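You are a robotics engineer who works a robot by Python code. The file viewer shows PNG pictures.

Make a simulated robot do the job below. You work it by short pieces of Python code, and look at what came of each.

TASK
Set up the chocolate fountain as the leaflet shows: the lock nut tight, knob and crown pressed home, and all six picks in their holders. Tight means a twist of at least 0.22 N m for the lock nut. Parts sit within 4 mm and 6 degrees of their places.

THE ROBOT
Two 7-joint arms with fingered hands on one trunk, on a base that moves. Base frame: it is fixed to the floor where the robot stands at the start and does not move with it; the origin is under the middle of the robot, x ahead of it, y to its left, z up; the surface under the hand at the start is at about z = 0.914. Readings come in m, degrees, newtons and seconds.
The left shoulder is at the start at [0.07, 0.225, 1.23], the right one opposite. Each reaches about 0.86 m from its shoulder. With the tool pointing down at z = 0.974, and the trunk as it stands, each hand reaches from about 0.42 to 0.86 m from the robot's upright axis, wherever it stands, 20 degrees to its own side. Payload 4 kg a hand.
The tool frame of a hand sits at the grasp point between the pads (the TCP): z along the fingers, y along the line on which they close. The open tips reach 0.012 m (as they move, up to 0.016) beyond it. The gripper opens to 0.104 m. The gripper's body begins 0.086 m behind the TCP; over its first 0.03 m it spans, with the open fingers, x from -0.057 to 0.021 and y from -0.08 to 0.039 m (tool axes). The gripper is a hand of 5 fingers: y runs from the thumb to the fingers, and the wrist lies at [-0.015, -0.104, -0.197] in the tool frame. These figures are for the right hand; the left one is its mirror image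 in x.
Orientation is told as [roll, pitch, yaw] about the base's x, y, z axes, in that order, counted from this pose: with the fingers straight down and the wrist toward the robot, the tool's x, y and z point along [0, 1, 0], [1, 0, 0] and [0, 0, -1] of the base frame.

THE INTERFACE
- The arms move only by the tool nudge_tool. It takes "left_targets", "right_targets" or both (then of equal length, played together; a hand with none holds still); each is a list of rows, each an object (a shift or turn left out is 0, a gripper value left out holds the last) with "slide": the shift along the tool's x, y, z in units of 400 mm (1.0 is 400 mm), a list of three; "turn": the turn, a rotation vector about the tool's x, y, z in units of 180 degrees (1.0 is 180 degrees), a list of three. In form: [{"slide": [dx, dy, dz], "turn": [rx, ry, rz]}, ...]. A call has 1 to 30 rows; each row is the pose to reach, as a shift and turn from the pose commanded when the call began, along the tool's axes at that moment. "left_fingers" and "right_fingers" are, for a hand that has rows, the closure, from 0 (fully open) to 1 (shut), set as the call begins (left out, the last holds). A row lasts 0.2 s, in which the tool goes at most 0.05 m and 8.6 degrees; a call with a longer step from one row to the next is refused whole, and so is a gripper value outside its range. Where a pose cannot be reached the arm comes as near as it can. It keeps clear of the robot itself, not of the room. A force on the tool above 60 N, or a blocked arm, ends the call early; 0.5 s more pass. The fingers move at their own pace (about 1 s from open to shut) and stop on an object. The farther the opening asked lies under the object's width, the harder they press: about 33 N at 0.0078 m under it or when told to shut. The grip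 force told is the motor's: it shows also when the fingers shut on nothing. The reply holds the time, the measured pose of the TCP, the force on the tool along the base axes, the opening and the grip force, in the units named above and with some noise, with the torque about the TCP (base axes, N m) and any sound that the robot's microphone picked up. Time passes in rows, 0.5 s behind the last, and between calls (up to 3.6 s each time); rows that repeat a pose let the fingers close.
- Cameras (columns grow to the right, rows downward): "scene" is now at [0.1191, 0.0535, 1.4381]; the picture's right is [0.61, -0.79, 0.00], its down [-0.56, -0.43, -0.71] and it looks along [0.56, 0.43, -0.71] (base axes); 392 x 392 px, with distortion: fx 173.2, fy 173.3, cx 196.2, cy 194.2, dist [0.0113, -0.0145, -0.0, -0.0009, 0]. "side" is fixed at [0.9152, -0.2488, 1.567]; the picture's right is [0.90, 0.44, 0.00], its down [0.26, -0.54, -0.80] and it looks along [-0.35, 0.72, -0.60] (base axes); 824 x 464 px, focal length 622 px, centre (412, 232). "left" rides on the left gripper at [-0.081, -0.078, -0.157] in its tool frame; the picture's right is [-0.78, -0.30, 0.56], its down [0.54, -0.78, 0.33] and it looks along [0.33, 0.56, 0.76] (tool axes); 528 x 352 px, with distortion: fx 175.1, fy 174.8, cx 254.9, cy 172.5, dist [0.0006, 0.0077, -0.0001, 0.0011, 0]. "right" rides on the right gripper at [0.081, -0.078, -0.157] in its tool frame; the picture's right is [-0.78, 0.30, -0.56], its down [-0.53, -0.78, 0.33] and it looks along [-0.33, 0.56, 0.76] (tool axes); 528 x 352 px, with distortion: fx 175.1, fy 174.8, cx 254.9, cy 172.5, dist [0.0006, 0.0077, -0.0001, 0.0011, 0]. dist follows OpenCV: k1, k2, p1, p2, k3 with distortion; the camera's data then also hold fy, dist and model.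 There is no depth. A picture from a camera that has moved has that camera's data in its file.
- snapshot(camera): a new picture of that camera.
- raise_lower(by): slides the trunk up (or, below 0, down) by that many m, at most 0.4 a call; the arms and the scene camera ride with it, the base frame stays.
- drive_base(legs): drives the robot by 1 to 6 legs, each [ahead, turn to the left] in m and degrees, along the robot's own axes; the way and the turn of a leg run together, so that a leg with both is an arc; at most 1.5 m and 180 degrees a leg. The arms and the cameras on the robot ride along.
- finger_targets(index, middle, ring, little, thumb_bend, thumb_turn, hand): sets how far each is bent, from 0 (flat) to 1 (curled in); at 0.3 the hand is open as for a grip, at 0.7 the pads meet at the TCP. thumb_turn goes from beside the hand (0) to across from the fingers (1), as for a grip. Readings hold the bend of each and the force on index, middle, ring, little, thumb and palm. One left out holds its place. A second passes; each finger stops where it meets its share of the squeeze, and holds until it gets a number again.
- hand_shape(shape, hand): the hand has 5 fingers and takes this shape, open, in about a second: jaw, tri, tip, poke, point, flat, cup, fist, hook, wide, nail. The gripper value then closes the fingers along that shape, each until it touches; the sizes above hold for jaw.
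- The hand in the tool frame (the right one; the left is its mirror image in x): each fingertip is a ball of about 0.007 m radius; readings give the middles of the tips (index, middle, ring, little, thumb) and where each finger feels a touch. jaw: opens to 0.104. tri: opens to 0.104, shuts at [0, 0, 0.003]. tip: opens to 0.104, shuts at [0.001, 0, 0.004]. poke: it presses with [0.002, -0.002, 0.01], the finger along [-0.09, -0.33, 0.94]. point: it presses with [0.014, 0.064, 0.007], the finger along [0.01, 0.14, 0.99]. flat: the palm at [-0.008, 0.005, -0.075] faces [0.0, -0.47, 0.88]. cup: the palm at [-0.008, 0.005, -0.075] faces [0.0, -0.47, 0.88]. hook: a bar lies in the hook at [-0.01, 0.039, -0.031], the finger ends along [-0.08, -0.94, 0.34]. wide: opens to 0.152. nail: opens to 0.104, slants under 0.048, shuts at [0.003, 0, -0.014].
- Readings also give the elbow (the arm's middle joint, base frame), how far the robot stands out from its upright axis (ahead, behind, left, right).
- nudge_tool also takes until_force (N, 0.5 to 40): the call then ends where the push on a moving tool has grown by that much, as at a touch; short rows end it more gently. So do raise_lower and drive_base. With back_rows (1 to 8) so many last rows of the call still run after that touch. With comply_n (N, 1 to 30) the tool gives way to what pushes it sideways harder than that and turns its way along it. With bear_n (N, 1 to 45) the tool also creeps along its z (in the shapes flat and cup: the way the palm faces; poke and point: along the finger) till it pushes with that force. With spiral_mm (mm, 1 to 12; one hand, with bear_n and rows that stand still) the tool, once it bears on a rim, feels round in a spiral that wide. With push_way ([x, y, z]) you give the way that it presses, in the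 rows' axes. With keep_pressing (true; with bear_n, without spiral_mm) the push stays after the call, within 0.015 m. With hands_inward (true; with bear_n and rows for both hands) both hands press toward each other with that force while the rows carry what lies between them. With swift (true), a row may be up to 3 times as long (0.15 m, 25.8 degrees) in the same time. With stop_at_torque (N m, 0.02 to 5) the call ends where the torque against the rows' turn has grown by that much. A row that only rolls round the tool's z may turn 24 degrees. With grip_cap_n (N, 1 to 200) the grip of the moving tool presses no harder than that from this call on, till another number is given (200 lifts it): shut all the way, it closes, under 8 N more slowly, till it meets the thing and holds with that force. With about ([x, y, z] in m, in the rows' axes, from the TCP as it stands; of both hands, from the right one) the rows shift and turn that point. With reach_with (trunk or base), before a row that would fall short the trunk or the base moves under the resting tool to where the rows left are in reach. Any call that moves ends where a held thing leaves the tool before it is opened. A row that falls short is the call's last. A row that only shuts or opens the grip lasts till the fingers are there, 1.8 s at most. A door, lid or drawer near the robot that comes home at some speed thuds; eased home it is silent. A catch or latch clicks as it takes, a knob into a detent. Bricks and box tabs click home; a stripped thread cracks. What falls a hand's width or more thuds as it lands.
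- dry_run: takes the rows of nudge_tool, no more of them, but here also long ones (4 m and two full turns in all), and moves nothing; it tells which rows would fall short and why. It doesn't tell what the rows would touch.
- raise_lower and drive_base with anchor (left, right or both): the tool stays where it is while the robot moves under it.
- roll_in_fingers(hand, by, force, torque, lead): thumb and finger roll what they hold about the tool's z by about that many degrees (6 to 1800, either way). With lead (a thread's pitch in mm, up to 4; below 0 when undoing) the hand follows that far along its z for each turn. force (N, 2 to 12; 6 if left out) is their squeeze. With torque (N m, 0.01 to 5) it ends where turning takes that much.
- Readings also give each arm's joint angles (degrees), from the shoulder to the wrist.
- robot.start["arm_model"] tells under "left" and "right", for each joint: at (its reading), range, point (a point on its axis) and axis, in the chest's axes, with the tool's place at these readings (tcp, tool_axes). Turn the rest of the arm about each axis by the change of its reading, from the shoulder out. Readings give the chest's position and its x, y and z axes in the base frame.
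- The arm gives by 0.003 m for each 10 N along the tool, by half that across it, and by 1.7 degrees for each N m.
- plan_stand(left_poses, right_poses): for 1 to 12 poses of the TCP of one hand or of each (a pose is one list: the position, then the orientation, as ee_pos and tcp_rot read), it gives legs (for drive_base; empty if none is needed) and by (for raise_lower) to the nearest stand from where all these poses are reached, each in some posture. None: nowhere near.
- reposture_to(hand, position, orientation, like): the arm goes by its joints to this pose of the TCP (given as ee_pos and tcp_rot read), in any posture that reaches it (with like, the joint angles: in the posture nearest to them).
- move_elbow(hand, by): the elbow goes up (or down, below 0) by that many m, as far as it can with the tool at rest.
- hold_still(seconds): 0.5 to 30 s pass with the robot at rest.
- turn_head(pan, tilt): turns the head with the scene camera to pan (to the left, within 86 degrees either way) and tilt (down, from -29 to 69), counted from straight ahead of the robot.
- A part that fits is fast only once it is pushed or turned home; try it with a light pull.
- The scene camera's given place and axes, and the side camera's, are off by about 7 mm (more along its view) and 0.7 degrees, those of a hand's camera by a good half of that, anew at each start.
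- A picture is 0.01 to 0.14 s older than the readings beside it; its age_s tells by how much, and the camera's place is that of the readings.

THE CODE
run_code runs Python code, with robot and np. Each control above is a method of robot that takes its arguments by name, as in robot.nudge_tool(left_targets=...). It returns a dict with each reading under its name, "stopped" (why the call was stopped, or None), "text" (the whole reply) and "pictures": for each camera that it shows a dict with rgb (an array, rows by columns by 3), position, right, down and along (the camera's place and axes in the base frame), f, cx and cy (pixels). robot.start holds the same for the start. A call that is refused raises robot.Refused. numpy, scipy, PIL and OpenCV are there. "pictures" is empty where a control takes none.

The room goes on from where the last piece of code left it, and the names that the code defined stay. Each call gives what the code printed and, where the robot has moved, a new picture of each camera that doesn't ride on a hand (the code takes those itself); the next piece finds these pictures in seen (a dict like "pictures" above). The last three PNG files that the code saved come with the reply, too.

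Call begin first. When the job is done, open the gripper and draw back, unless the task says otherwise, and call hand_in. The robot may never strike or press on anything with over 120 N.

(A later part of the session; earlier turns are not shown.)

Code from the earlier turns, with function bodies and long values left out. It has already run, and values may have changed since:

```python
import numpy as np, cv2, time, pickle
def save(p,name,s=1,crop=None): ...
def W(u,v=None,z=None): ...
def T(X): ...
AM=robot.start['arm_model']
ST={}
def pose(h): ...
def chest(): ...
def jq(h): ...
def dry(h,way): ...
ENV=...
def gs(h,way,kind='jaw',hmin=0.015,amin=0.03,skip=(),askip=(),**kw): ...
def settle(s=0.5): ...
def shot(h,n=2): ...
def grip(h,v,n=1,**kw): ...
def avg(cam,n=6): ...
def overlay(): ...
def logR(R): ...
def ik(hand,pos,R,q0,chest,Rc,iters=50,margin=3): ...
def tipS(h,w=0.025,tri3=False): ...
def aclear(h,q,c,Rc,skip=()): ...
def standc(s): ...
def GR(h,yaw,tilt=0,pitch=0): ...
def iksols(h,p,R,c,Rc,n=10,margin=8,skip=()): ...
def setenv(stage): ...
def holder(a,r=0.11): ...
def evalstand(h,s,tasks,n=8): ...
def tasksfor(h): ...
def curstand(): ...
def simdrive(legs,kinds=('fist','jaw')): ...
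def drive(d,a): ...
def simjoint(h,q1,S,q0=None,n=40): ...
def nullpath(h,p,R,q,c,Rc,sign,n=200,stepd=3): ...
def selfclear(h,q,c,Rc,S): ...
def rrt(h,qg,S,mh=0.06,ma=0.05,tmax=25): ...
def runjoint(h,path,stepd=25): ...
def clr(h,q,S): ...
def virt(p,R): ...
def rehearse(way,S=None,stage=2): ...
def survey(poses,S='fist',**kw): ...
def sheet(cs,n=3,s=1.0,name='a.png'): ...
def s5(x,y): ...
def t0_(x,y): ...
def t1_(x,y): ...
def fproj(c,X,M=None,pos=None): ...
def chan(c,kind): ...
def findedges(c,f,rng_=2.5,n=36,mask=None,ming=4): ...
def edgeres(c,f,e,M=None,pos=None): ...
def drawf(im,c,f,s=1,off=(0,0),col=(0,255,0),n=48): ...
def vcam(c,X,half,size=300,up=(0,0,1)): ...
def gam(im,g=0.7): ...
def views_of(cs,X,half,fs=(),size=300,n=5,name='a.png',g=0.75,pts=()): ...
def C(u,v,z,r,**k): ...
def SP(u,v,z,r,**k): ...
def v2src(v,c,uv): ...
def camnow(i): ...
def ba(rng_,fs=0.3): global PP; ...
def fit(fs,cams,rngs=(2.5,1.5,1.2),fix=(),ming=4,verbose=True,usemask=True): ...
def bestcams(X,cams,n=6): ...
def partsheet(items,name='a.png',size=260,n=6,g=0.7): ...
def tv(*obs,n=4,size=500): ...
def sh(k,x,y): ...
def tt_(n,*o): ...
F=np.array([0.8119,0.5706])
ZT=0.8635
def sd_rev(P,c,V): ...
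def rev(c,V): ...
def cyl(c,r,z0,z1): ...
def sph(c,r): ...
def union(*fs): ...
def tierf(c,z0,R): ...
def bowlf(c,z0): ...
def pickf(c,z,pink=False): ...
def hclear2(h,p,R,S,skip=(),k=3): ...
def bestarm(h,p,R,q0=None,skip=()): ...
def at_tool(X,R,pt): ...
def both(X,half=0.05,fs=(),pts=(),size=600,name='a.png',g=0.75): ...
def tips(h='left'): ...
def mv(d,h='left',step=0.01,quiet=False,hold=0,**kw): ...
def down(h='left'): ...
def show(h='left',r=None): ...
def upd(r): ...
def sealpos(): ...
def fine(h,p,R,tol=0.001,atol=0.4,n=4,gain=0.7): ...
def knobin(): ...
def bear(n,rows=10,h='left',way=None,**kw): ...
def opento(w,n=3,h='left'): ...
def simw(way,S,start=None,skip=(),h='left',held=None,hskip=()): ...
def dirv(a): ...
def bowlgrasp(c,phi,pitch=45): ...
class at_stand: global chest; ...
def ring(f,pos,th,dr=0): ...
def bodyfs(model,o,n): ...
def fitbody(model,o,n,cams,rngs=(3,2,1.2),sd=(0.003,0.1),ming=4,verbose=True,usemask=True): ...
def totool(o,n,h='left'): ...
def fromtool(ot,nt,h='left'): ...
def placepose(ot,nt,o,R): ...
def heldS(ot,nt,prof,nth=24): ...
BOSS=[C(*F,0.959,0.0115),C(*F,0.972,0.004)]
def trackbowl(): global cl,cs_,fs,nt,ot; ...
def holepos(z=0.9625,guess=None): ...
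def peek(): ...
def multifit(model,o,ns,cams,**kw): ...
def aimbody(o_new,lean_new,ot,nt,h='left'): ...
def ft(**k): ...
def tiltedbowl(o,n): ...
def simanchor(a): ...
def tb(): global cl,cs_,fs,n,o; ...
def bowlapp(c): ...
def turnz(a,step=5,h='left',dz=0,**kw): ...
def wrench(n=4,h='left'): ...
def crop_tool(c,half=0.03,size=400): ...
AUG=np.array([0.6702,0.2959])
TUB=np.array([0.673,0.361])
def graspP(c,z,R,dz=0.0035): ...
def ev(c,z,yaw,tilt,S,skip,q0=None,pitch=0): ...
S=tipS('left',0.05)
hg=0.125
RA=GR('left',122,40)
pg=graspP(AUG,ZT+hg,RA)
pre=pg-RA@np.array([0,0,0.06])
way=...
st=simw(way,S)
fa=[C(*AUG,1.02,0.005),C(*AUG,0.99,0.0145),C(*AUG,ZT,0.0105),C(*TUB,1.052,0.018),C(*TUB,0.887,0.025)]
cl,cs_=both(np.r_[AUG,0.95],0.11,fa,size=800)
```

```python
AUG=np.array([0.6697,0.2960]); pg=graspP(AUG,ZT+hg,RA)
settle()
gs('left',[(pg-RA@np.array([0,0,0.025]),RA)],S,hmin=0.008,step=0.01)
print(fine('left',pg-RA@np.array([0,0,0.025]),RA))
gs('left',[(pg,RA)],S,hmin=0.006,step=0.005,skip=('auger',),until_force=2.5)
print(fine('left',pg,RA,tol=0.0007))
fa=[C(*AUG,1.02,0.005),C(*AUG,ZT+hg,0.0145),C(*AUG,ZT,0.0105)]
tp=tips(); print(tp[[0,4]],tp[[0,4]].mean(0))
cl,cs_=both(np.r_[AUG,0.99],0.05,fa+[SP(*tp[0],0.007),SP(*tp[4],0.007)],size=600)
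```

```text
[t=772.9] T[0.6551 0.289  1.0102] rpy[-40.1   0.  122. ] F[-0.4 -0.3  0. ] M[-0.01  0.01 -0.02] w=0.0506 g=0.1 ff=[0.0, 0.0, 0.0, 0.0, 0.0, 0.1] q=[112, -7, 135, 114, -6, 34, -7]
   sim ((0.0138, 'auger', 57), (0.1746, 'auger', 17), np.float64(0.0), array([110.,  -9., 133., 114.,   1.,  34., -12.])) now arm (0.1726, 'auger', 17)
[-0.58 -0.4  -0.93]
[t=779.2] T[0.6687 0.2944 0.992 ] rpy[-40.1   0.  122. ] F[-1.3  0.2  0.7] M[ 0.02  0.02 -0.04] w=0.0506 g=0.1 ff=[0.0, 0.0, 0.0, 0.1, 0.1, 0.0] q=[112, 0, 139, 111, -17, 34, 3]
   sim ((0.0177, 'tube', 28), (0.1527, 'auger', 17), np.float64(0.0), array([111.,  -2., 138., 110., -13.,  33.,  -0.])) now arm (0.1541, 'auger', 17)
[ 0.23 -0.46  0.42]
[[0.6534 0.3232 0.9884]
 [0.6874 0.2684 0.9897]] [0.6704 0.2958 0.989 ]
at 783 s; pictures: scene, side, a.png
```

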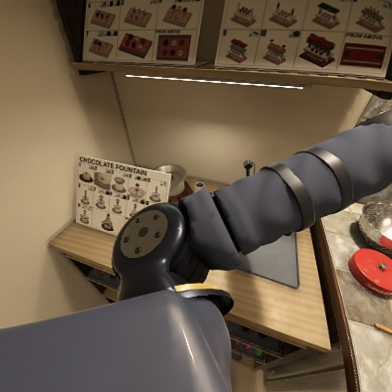

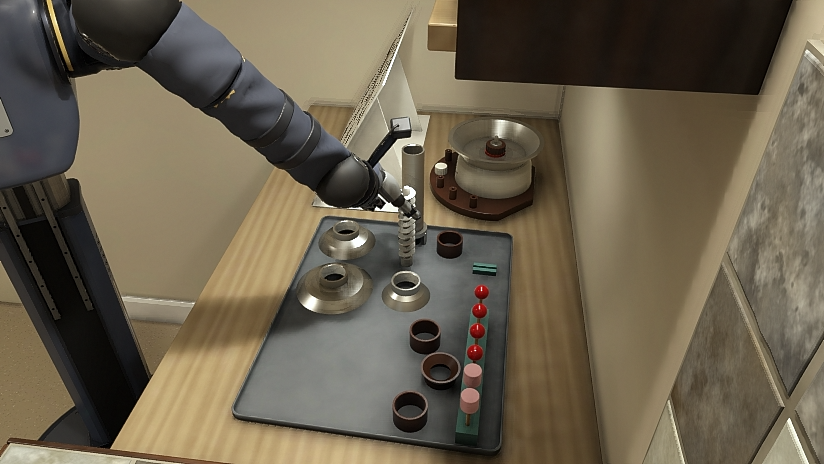

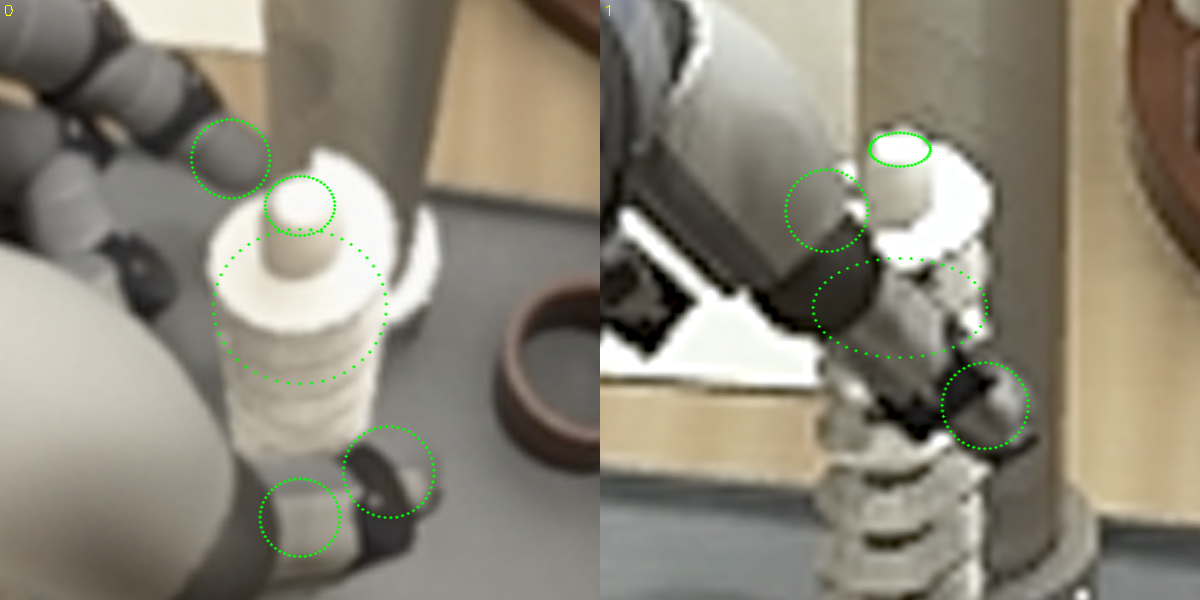

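```python
opento(0.036,3)
grip('left',1.0,6,grip_cap_n=7); show()
grip('left',1.0,4,grip_cap_n=14); show()
tp=tips(); print(tp[[0,4]],tp[[0,4]].mean(0))
cl,cs_=both(np.r_[AUG,0.95],0.1,fa,size=700)
```

```text
[t=786.2] T[0.6679 0.2943 0.9908] rpy[-39.7   0.1 122. ] F[0.  0.  0.7] M[-0.03  0.02 -0.01] w=0.0237 g=7.1 ff=[7.3, 0.0, 0.0, 0.0, 7.2, 0.0] q=[112, 0, 139, 111, -17, 33, 3]
   >> ['left_touch: [[-0.0012, 0.0135, 0.0043], -, -, -, [0.0004, -0.0151, 0.0013]]']
[t=787.1] T[0.6671 0.2953 0.9901] rpy[-39.6   0.1 122. ] F[ 0.2 -0.7  0.4] M[-0.03 -0.02  0.02] w=0.0232 g=13.8 ff=[12.8, 0.1, 0.1, 0.0, 12.9, 0.0] q=[112, 0, 139, 111, -17, 33, 3]
   >> ['left_touch: [[-0.0008, 0.0131, 0.0039], -, -, -, [0.0002, -0.0147, 0.0033]]']
[[0.6615 0.3113 0.9872]
 [0.6789 0.2791 0.9872]] [0.6702 0.2952 0.9872]
at 788 s; pictures: scene, side, a.png
```

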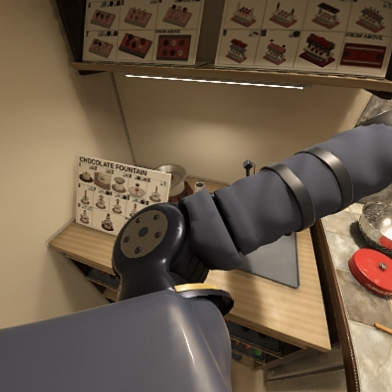

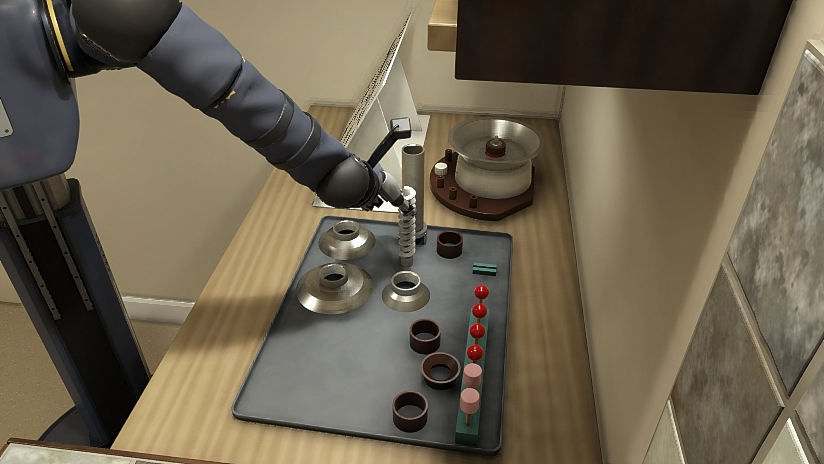

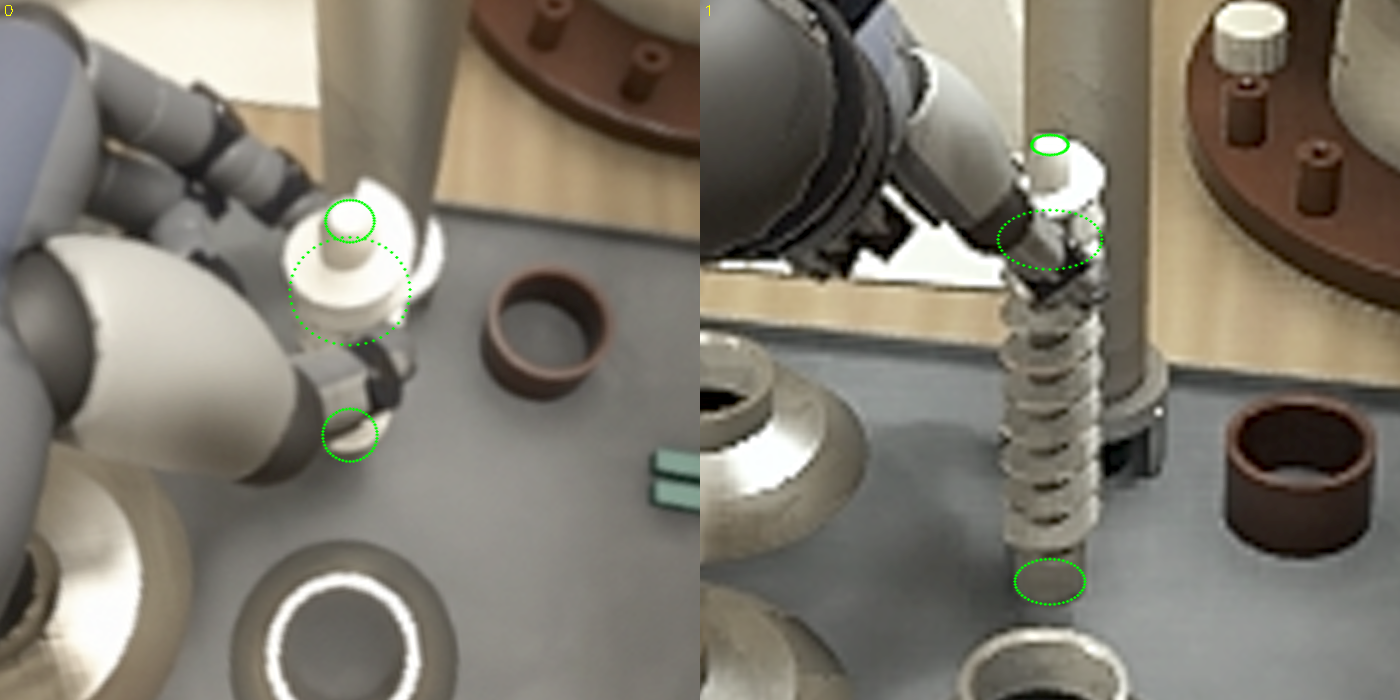

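```python
ENV.pop('auger',None)
settle(); p,R=pose('left'); otA,ntA=totool(np.r_[AUG,ZT],[0,0,1.]); print(otA,ntA)
r=mv([0,0,0.04],step=0.004,until_force=4)
settle(); o,n=fromtool(otA,ntA)
MA=[(0.1565,0.005,{}),(0.0,0.0105,{}),(0.02,0.014,{}),(0.08,0.014,{})]
cl,cs_=both(o+[0,0,0.07],0.1,bodyfs(MA,o,n),size=700)
```

```text
[ 0.0788 -0.0006  0.0991] [-0.6374 -0.0017 -0.7705]
[t=791.1] T[0.6676 0.2956 1.031 ] rpy[-39.6   0.1 122. ] F[-0.6 -0.3  0.5] M[-0.    0.02 -0.03] w=0.0227 g=13.7 ff=[12.7, 0.0, 0.0, 0.1, 12.7, 0.0] q=[119, -1, 137, 113, -19, 36, 0]
   >> ['left_touch: [[0.0, 0.0129, 0.0033], -, -, -, [-0.0005, -0.0145, 0.0025]]']
at 793 s; pictures: scene, side, a.png
```

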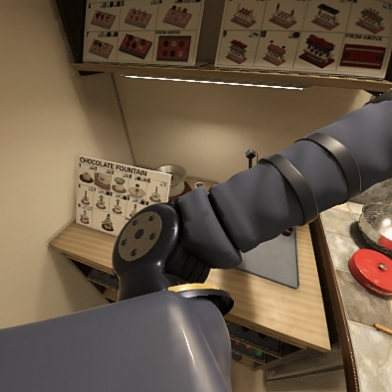

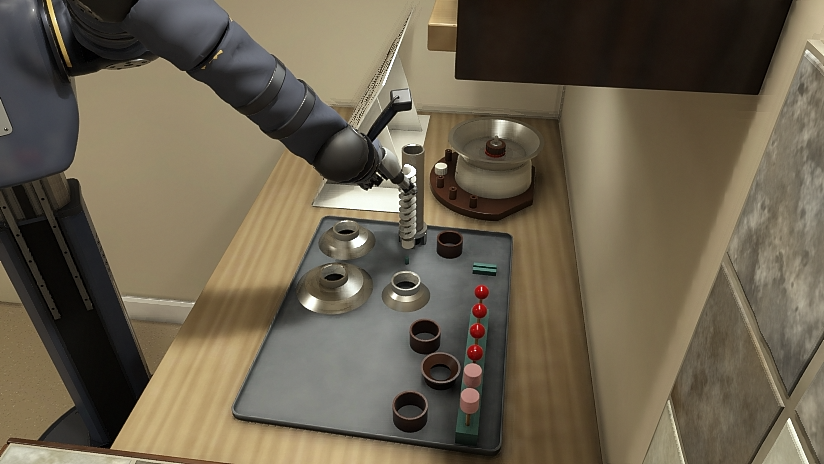

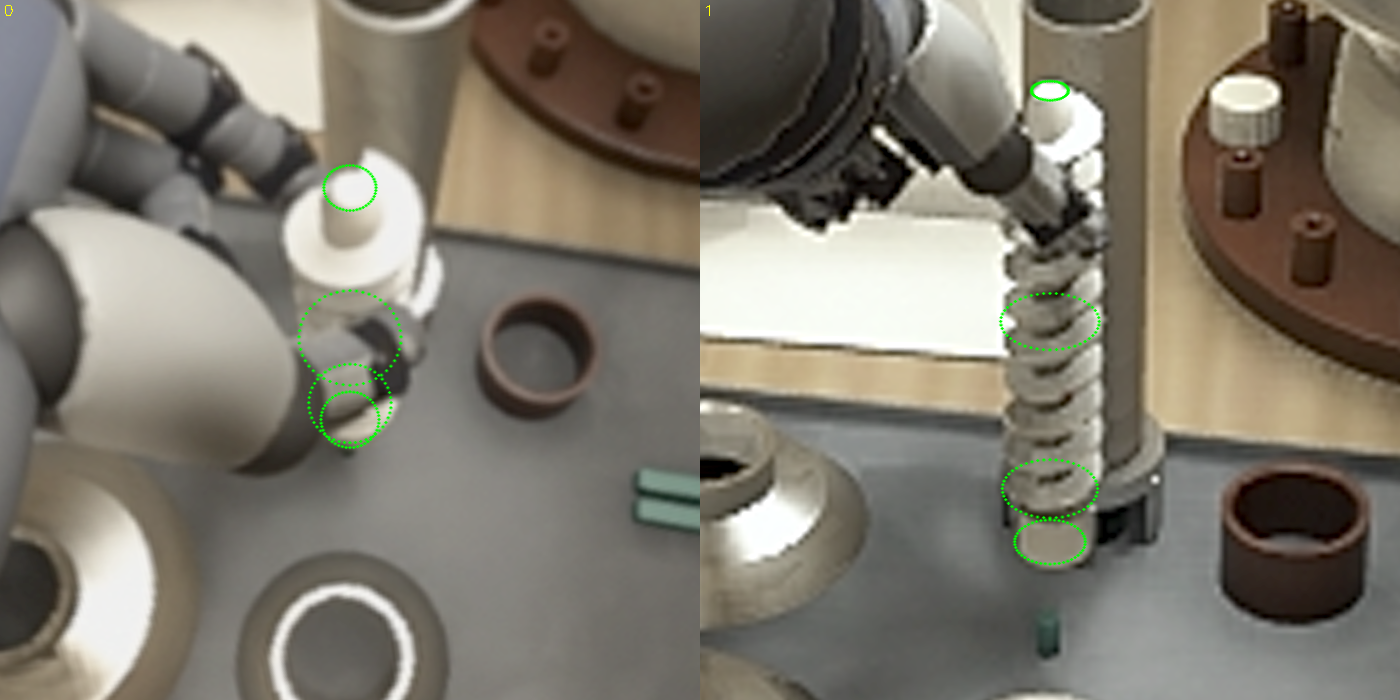

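```python
ENV['peg']=cyl(AUG,0.004,ZT,0.879)
S=tipS('left',0.028); HS=heldS(otA,ntA,[(0.011,0),(0.0145,0.02),(0.0145,0.06),(0.0145,0.1),(0.0145,0.145),(0.005,0.157)])
RA2=GR('left',118,40)
def pp(o,R=RA2): return placepose(otA,ntA,np.array(o),R)
way=[pp([0.70,0.285,0.94],RA),pp([0.77,0.33,0.995]),pp([0.80,0.46,0.998]),pp([F[0],F[1],0.995]),pp([F[0],F[1],0.984])]
simw(way,S,held=HS)
settle()
gs('left',way[:2],S,hmin=0.012,step=0.015,astep=3)
settle()
gs('left',way[2:],S,hmin=0.012,step=0.015,astep=3)
print(fine('left',*way[-1]))
o,n=fromtool(otA,ntA); print(o,n)
cl,cs_=both(np.r_[F,1.04],0.11,bodyfs(MA,o,n)+BOSS,size=700)
```

```text
[0.697 0.284 1.067] hand (0.0244, 'tube', 27) arm (0.1507, 'shelf') obj (0.0332, 'peg') err 0.0 [123, 0, 135, 107, -20, 43, -4] min|q6| 38
[0.767 0.33  1.122] hand (0.0351, 'tube', 27) arm (0.0799, 'shelf') obj (0.045, 'tube') err 0.0 [128, 9, 128, 99, -26, 44, -15] min|q6| 43
[0.797 0.46  1.125] hand (0.0607, 'shelf', 17) arm (0.0532, 'shelf') obj (0.0309, 'bowl') err 0.0002 [131, 24, 117, 95, -32, 34, -21] min|q6| 34
[0.809 0.57  1.122] hand (0.061, 'shelf', 17) arm (0.043, 'shelf') obj (0.0213, 'boss') err 0.0002 [135, 37, 109, 87, -36, 28, -27] min|q6| 28
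[0.809 0.57  1.111] hand (0.0747, 'shelf', 17) arm (0.0476, 'shelf') obj (0.012, 'boss') err 0.0 [134, 38, 110, 87, -36, 27, -26] min|q6| 27
[t=795.7] T[0.7668 0.328  1.1221] rpy[-40.   -0.3 118. ] F[ 0.2  0.3 -0.4] M[-0.   -0.01  0.04] w=0.0229 g=13.9 ff=[12.7, 0.0, 0.0, 0.0, 12.7, 0.0] q=[128, 9, 128, 99, -27, 44, -13]
   >> ['left_touch: [[-0.0001, 0.0124, 0.0038], -, -, -, [0.0, -0.0155, 0.0036]]']
   sim ((0.0244, 'tube', 27), (0.0799, 'shelf', 15), np.float64(0.0), array([128.,   9., 128.,  99., -26.,  44., -15.])) now arm (0.0812, 'shelf', 15)
[t=800.5] T[0.8097 0.5705 1.1101] rpy[-39.7   0.2 118.1] F[-0.9 -0.7  0.1] M[-0.01 -0.02  0.  ] w=0.0229 g=13.8 ff=[12.7, 0.0, 0.0, 0.0, 12.7, 0.0] q=[134, 38, 110, 87, -37, 26, -25]
   >> ['left_touch: [[-0.0007, 0.0118, 0.0041], -, -, -, [-0.0002, -0.0151, 0.0031]]']
   sim ((0.0607, 'shelf', 17), (0.0429, 'shelf', 13), np.float64(0.0), array([134.,  38., 110.,  87., -37.,  27., -25.])) now arm (0.0473, 'shelf', 12)
[ 0.24  0.56 -0.2 ]
[0.8124 0.5711 0.9838] [-0.0024  0.0007  1.    ]
at 802 s; pictures: scene, side, a.png
```

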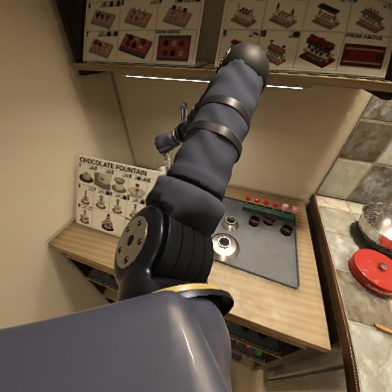

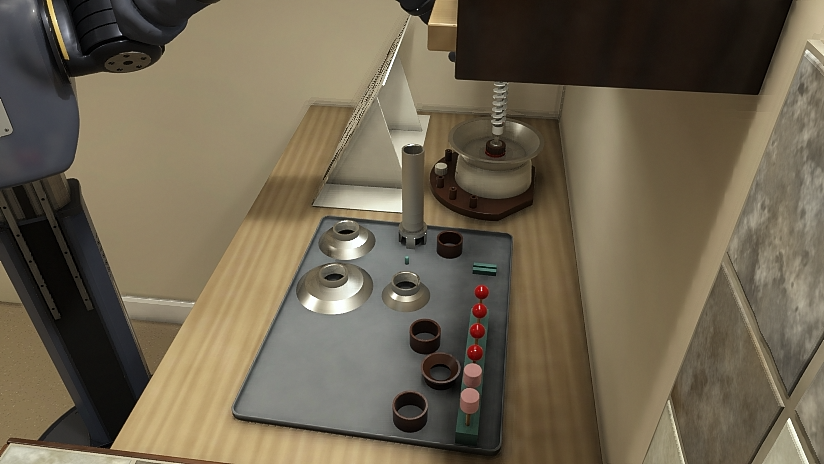

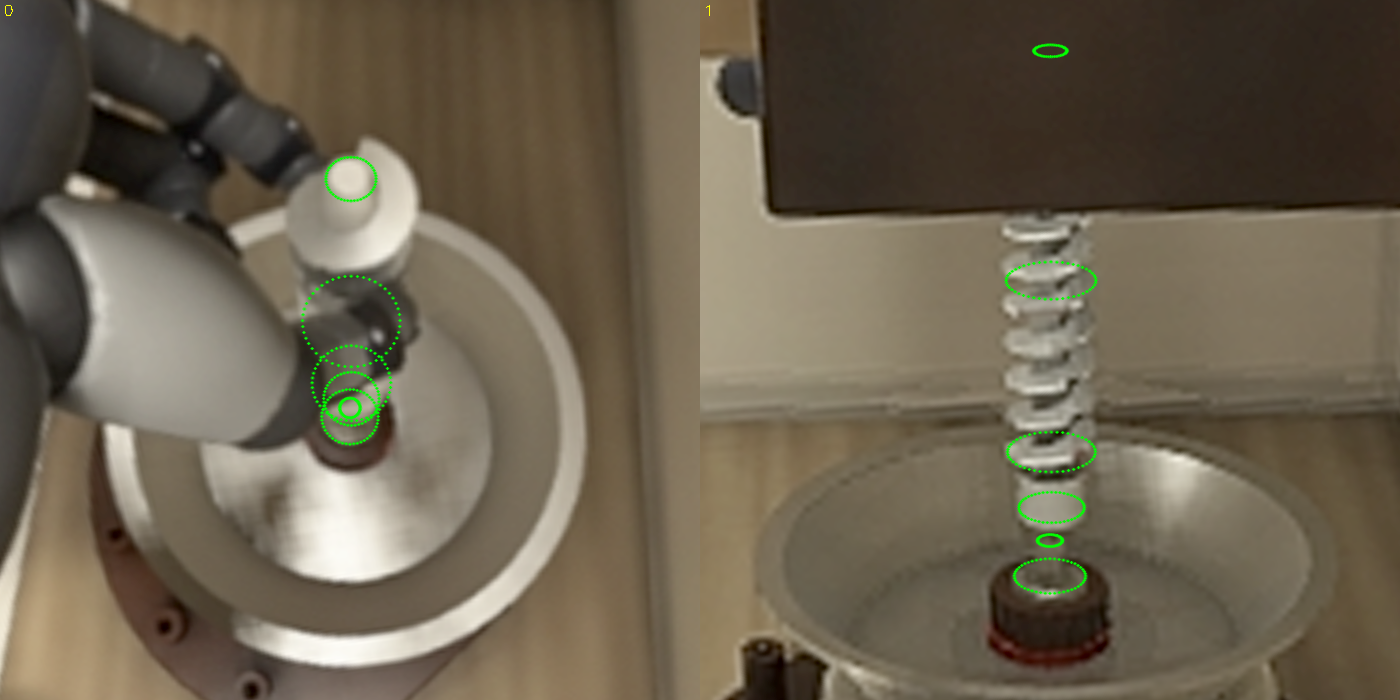

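```python
upd(robot.move_elbow(hand='left',by=-0.06)); show(); print(aclear('left',jq('left'),*chest()))
print(fine('left',*pp([F[0],F[1],0.978]),tol=0.0007))
o,n=fromtool(otA,ntA); print(o,n)
cl,cs_=both(np.r_[F,0.98],0.04,bodyfs(MA[1:3],o,n)+BOSS,size=700)
views_of([cl,cs_],np.r_[F,0.98],0.04,[],700,2,'b.png')
```

```text
[t=803.6] T[0.8095 0.5706 1.1103] rpy[-39.2   0.2 118. ] F[-1.   0.2  0.5] M[ 0.    0.01 -0.02] w=0.0208 g=13.8 ff=[13.1, 0.1, 0.0, 0.0, 13.2, 0.0] q=[116, 34, 103, 87, 14, 24, -64]
   >> ['left_touch: [[0.0003, 0.0138, 0.004], -, -, -, [-0.0015, -0.0148, 0.0027]]']
(0.0596, 'shelf', 12)
[ 0.04  2.74 -0.2 ]
[0.8115 0.5736 0.9778] [ 0.0032 -0.0023  1.    ]
at 809 s; pictures: scene, side, a.png, b.png
```

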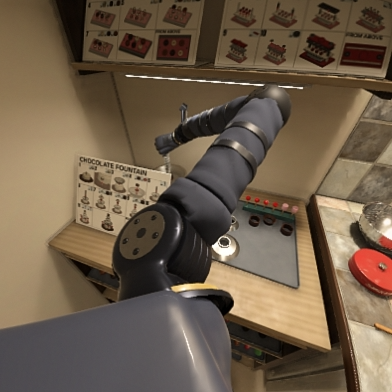

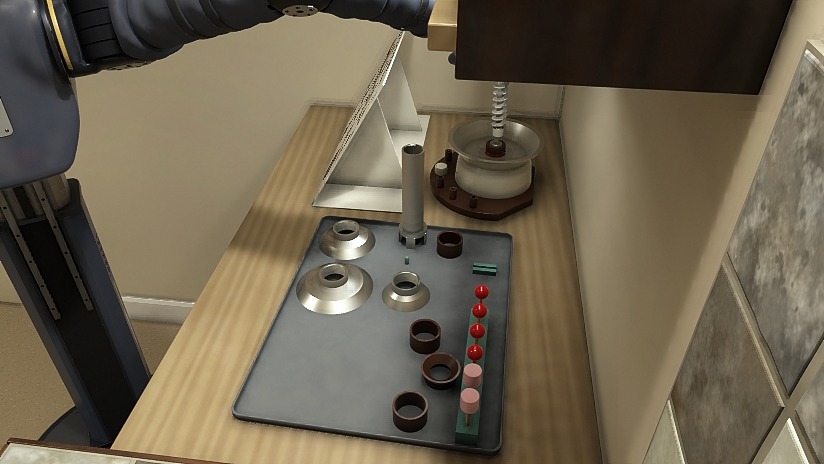

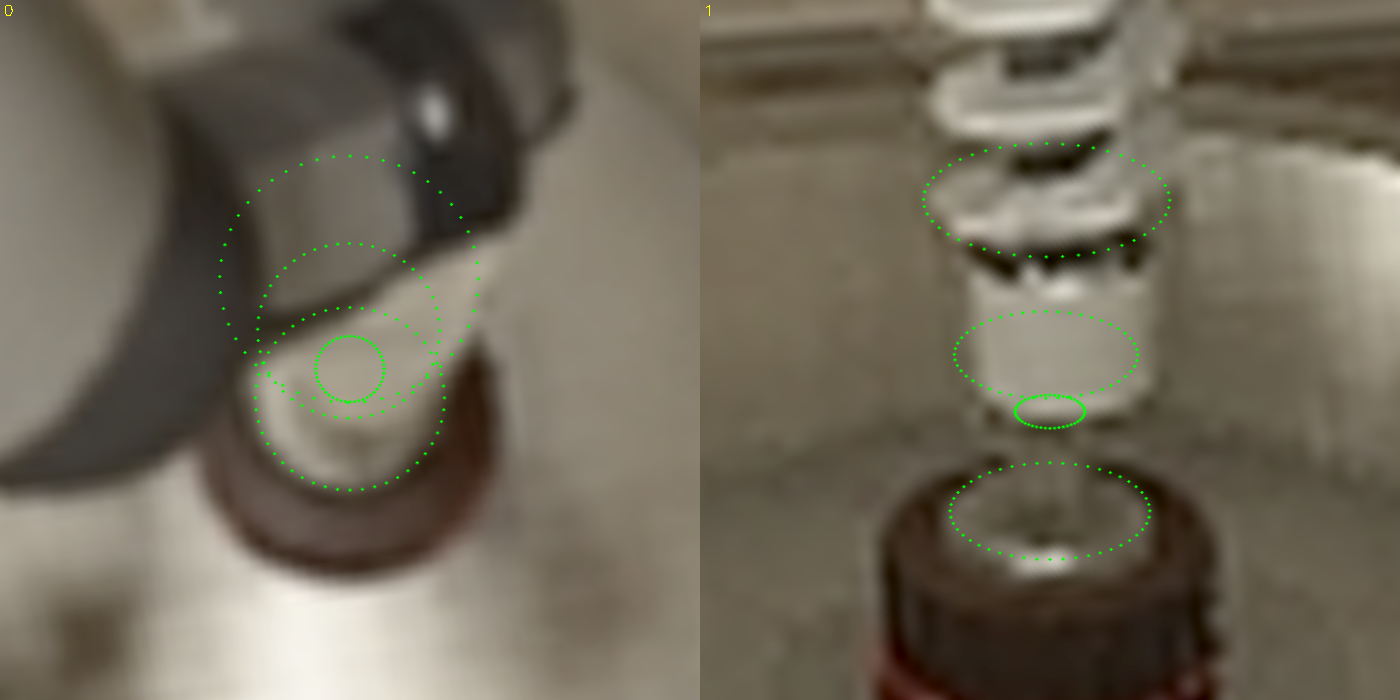

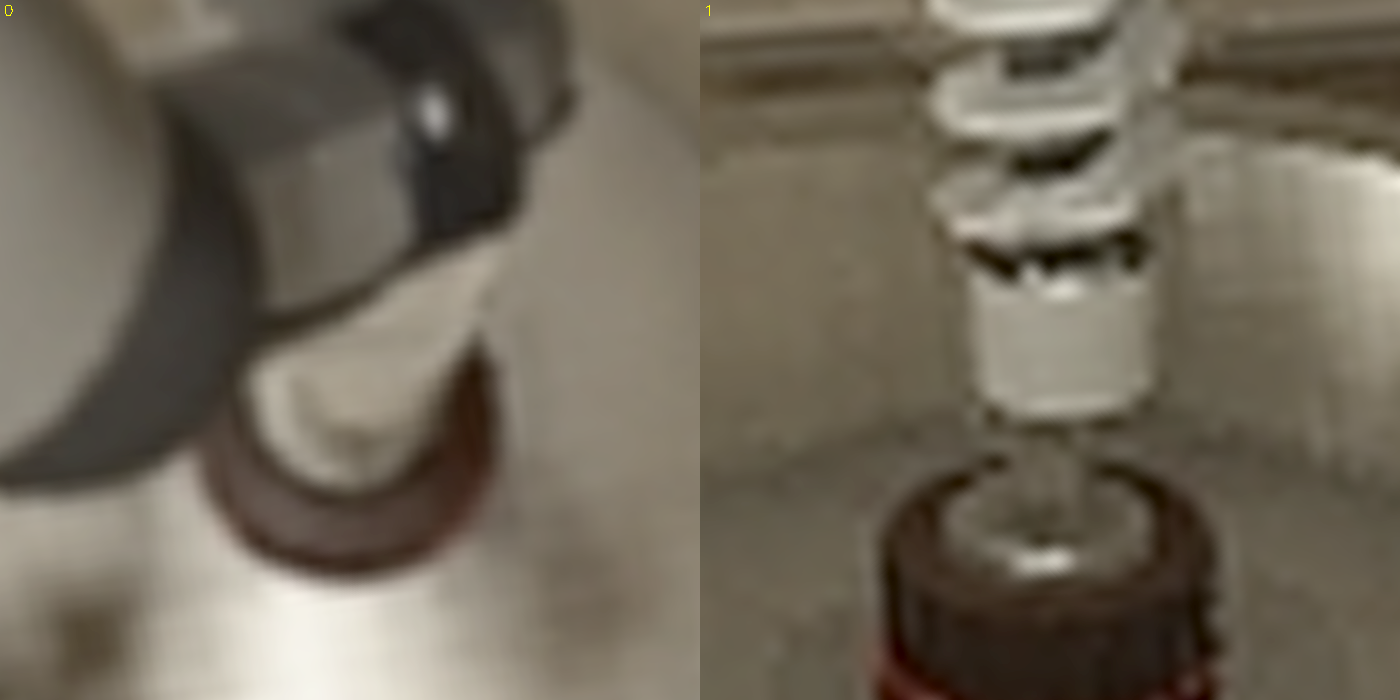

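```python
settle(1); show()
mv([-0.0016,0.0005,0],hold=3)
cl,cs_=both(np.r_[F,0.98],0.04,BOSS,size=700); show()
```

```text
[t=810.0] T[0.8093 0.5729 1.1044] rpy[-39.5  -0.1 118. ] F[-0.2  0.3 -0.4] M[ 0.03 -0.04  0.  ] w=0.0213 g=14.3 ff=[13.0, 0.1, 0.0, 0.0, 13.0, 0.0] q=[116, 34, 103, 87, 14, 23, -64]
   >> ['left_touch: [[-0.0013, 0.0138, 0.0046], -, -, -, [-0.001, -0.0146, 0.0024]]']
[t=810.9] T[0.8067 0.5723 1.1054] rpy[-39.5  -0.1 118. ] F[-0.2  0.8  0.2] M[0.01 0.01 0.01] w=0.0213 g=13.8 ff=[13.0, 0.0, 0.1, 0.0, 13.1, 0.0] q=[116, 34, 103, 87, 14, 23, -64]
   >> ['left_touch: [[-0.0014, 0.014, 0.0041], -, -, -, [-0.0013, -0.0143, 0.0033]]']
[t=811.9] T[0.8068 0.5722 1.1055] rpy[-39.5  -0.1 118. ] F[-0.3  0.  -1. ] M[-0.03  0.    0.  ] w=0.0213 g=14.3 ff=[12.9, 0.0, 0.1, 0.0, 13.0, 0.1] q=[116, 34, 103, 87, 14, 23, -64]
   >> ['left_touch: [[-0.0008, 0.0135, 0.0044], -, -, -, [-0.0006, -0.0144, 0.0031]]']
at 812 s; pictures: scene, side, a.png
```

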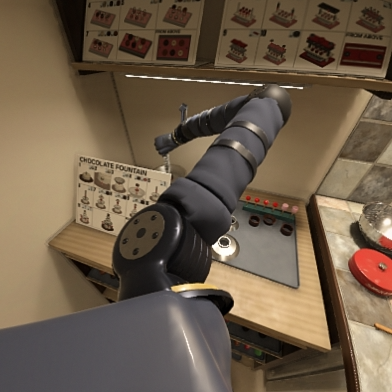

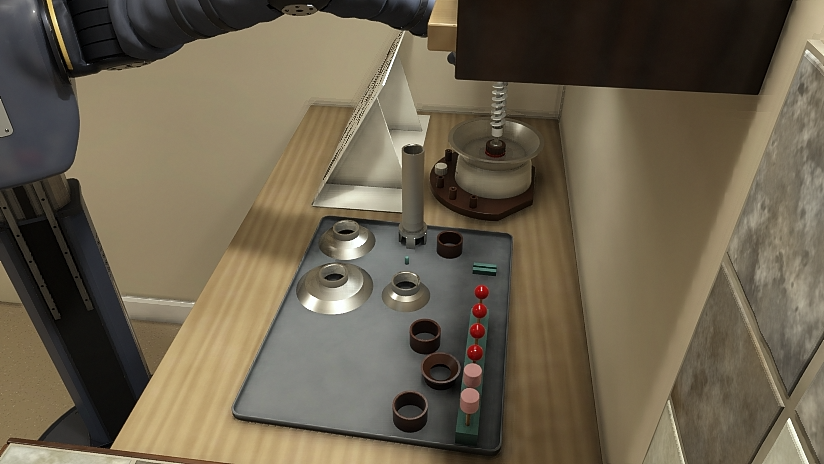

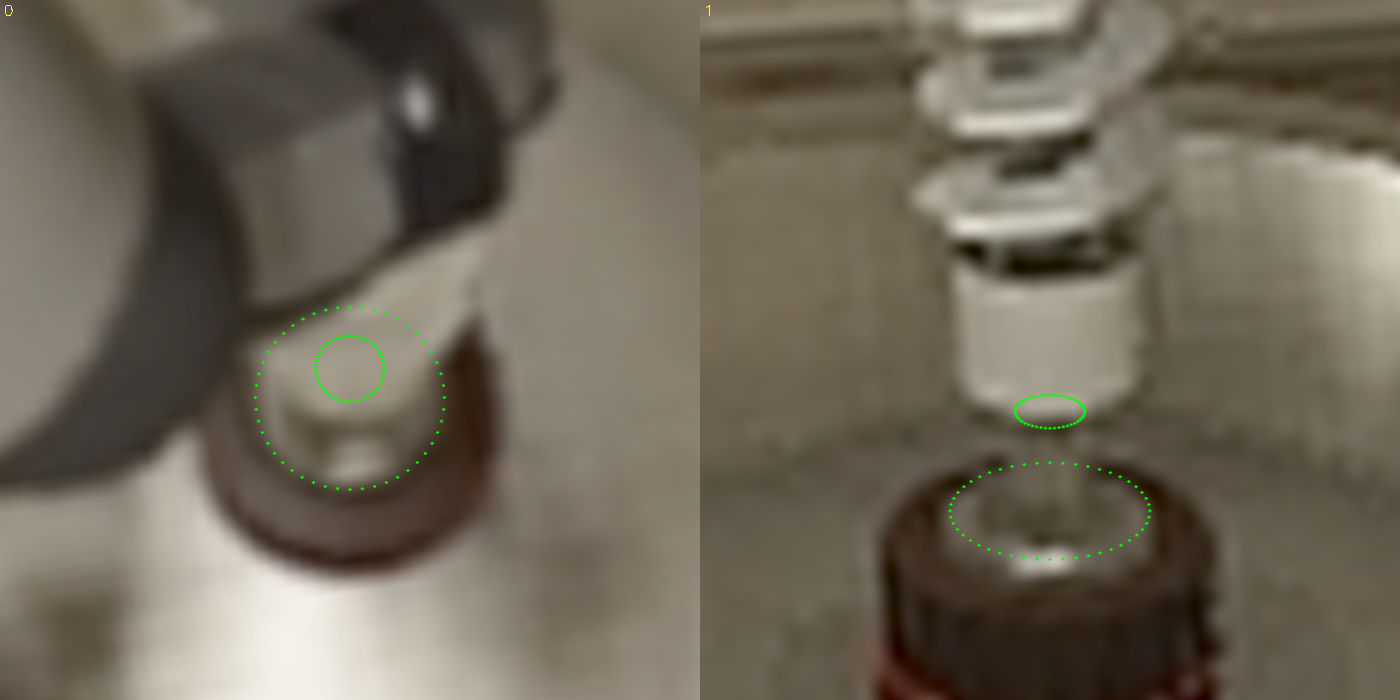

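```python
mv([0,-0.001,0],hold=1,quiet=True)
r=mv([0,0,-0.014],step=0.001,until_force=1.6)
cl,cs_=both(np.r_[F,0.98],0.04,BOSS,size=700); show()
```

```text
[t=814.1] T[0.807  0.5701 1.1021] rpy[-39.4  -0.1 118. ] F[ 0.4 -1.2 -0.6] M[-0.    0.02  0.  ] w=0.0213 g=14.0 ff=[13.2, 0.1, 0.1, 0.1, 13.4, 0.0] q=[115, 34, 104, 87, 15, 23, -63]
   >> ['left_touch: [[-0.0008, 0.0143, 0.0036], -, -, -, [-0.0003, -0.0144, 0.0032]]', "stopped in row 5 (left hand): the force on the tool changed by as much as was asked; the commanded pose now lies on the row's line, as far along as the tool got"]
[t=815.1] T[0.8065 0.5699 1.1023] rpy[-39.4  -0.1 117.9] F[ 0.4 -0.8  0.1] M[ 0.01 -0.   -0.03] w=0.0213 g=13.8 ff=[13.1, 0.1, 0.1, 0.1, 13.1, 0.1] q=[115, 34, 104, 88, 14, 23, -63]
   >> ['left_touch: [[-0.0015, 0.0144, 0.0035], -, -, -, [-0.0003, -0.0146, 0.0029]]']
at 815 s; pictures: scene, side, a.png
```

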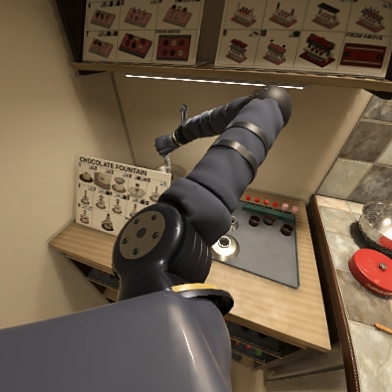

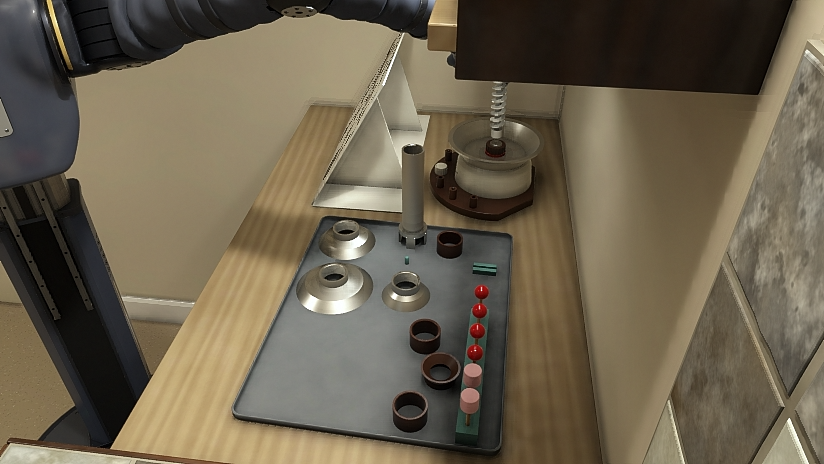

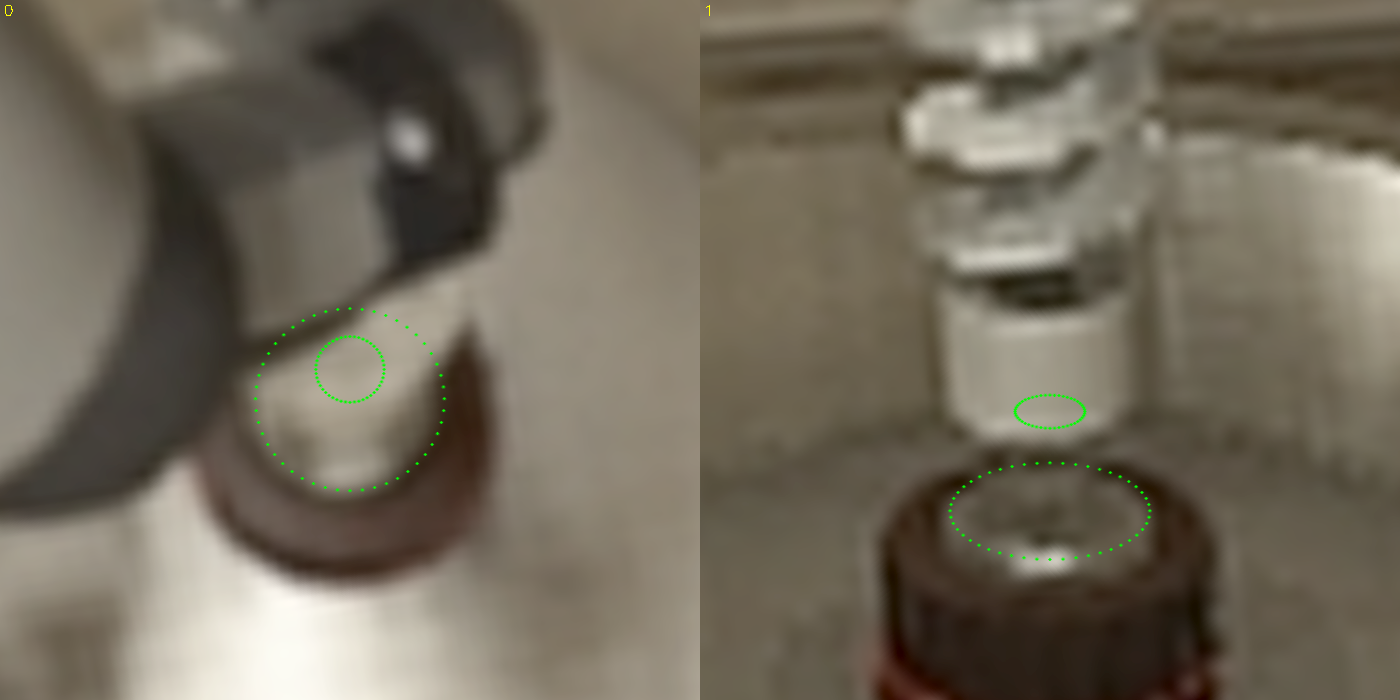

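```python
def sidegray(n=4):
    c=shot('side',n); return c
def sockpos(c=None,z0=0.975,r=0.0103,v=None):
    """fit socket silhouette: returns u and image-vertical offset"""
    c=c or sidegray()
    V=vcam(c,W(F[0],F[1],0.972),0.03,600); g=V['rgb'].astype(float).mean(2); s=10.0
    g=cv2.GaussianBlur(g,(0,0),3)
    col=g[:,270:330].mean(1); d=np.diff(col); 
    lo=int(300-(z0-0.972)*1000*0.81*s+56)
    yb=lo-45+np.argmin(d[lo-45:lo+45])
    row=g[yb-110:yb-65].mean(0); dx=np.diff(row); xl=150+np.argmax(dx[150:260]); xr=340+np.argmin(dx[340:450])
    return ((xl+xr+1)/2-300)/s,(yb-300)/s,(xr-xl)/s
for i in range(3): print(sockpos(),T(pose('left')[0]),ST['left_width'])
mv([0.0008,0,0.002],hold=2)
for i in range(3): print(sockpos(z0=0.977),T(pose('left')[0]),ST['left_width'])
```

```text
(np.float64(-1.25), np.float64(3.6), np.float64(20.8)) [0.8065 0.5698 1.1023] 0.0213
(np.float64(-1.3), np.float64(3.6), np.float64(20.9)) [0.8066 0.5699 1.1022] 0.0213
(np.float64(-1.3), np.float64(3.7), np.float64(20.9)) [0.8066 0.5699 1.1022] 0.0213
[t=817.3] T[0.8076 0.5702 1.105 ] rpy[-39.4  -0.1 117.9] F[-0.7  0.5 -0.1] M[ 0.02 -0.01  0.02] w=0.0213 g=14.0 ff=[13.1, 0.0, 0.0, 0.2, 13.2, 0.0] q=[116, 34, 104, 87, 14, 23, -64]
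   >> ['left_touch: [[-0.0012, 0.0136, 0.0043], -, -, -, [-0.0005, -0.0137, 0.0037]]']
(np.float64(0.2), np.float64(2.3), np.float64(20.7)) [0.8075 0.5703 1.1048] 0.0213
(np.float64(0.2), np.float64(2.3), np.float64(20.7)) [0.8075 0.5703 1.1048] 0.0213
(np.float64(0.25), np.float64(2.3), np.float64(20.8)) [0.8075 0.5703 1.1049] 0.0213
at 819 s; pictures: scene, side
```

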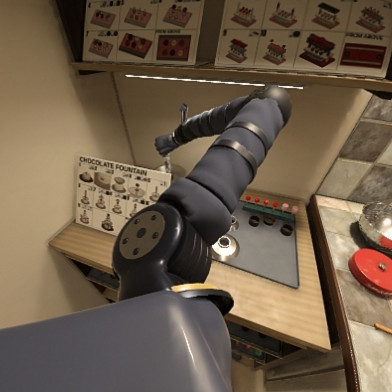

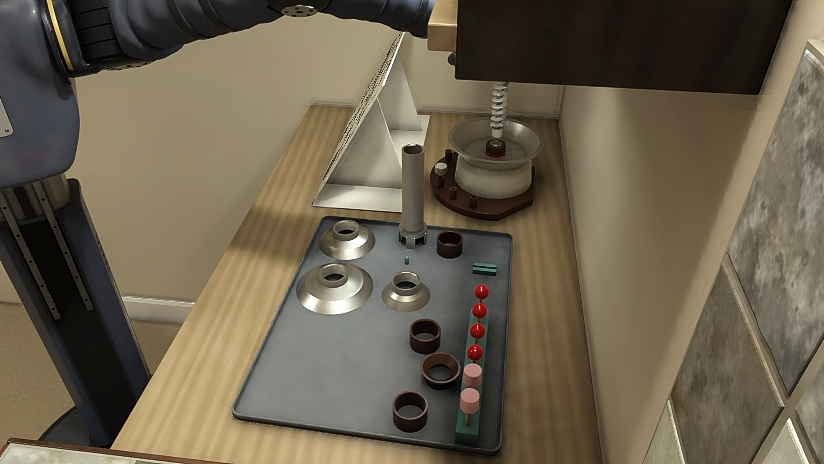

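```python
r=mv([0,0,-0.014],step=0.001,until_force=2.2)
print(wrench(2)); zb=pose('left')[0][2]-0.1266
print(zb,sockpos(z0=zb-0.002))
cl,cs_=both(np.r_[F,0.98],0.04,BOSS,size=700); show()
```

```text
[t=822.0] T[0.8078 0.57   1.0898] rpy[-39.4  -0.1 117.9] F[ 0.5 -0.1 -0.6] M[ 0.03 -0.02 -0.03] w=0.0213 g=14.4 ff=[13.0, 0.1, 0.0, 0.0, 13.0, 0.0] q=[114, 34, 105, 87, 15, 22, -62]
   >> ['left_touch: [[-0.0014, 0.0137, 0.0035], -, -, -, [-0.0005, -0.0135, 0.0024]]']
(array([-0.1, -0.2, -0.2]), array([-0.006, -0.003,  0.   ]))
0.9632000000000001 (np.float64(-0.25), np.float64(14.0), np.float64(21.2))
[t=824.5] T[0.8078 0.5701 1.0898] rpy[-39.4  -0.1 117.9] F[-0.5 -0.2  0.5] M[0.02 0.03 0.03] w=0.0218 g=14.3 ff=[13.0, 0.0, 0.0, 0.0, 12.9, 0.1] q=[114, 34, 105, 87, 15, 22, -62]
   >> ['left_touch: [[-0.0008, 0.0133, 0.0041], -, -, -, [0.0002, -0.0149, 0.0032]]']
at 825 s; pictures: scene, side, a.png
```

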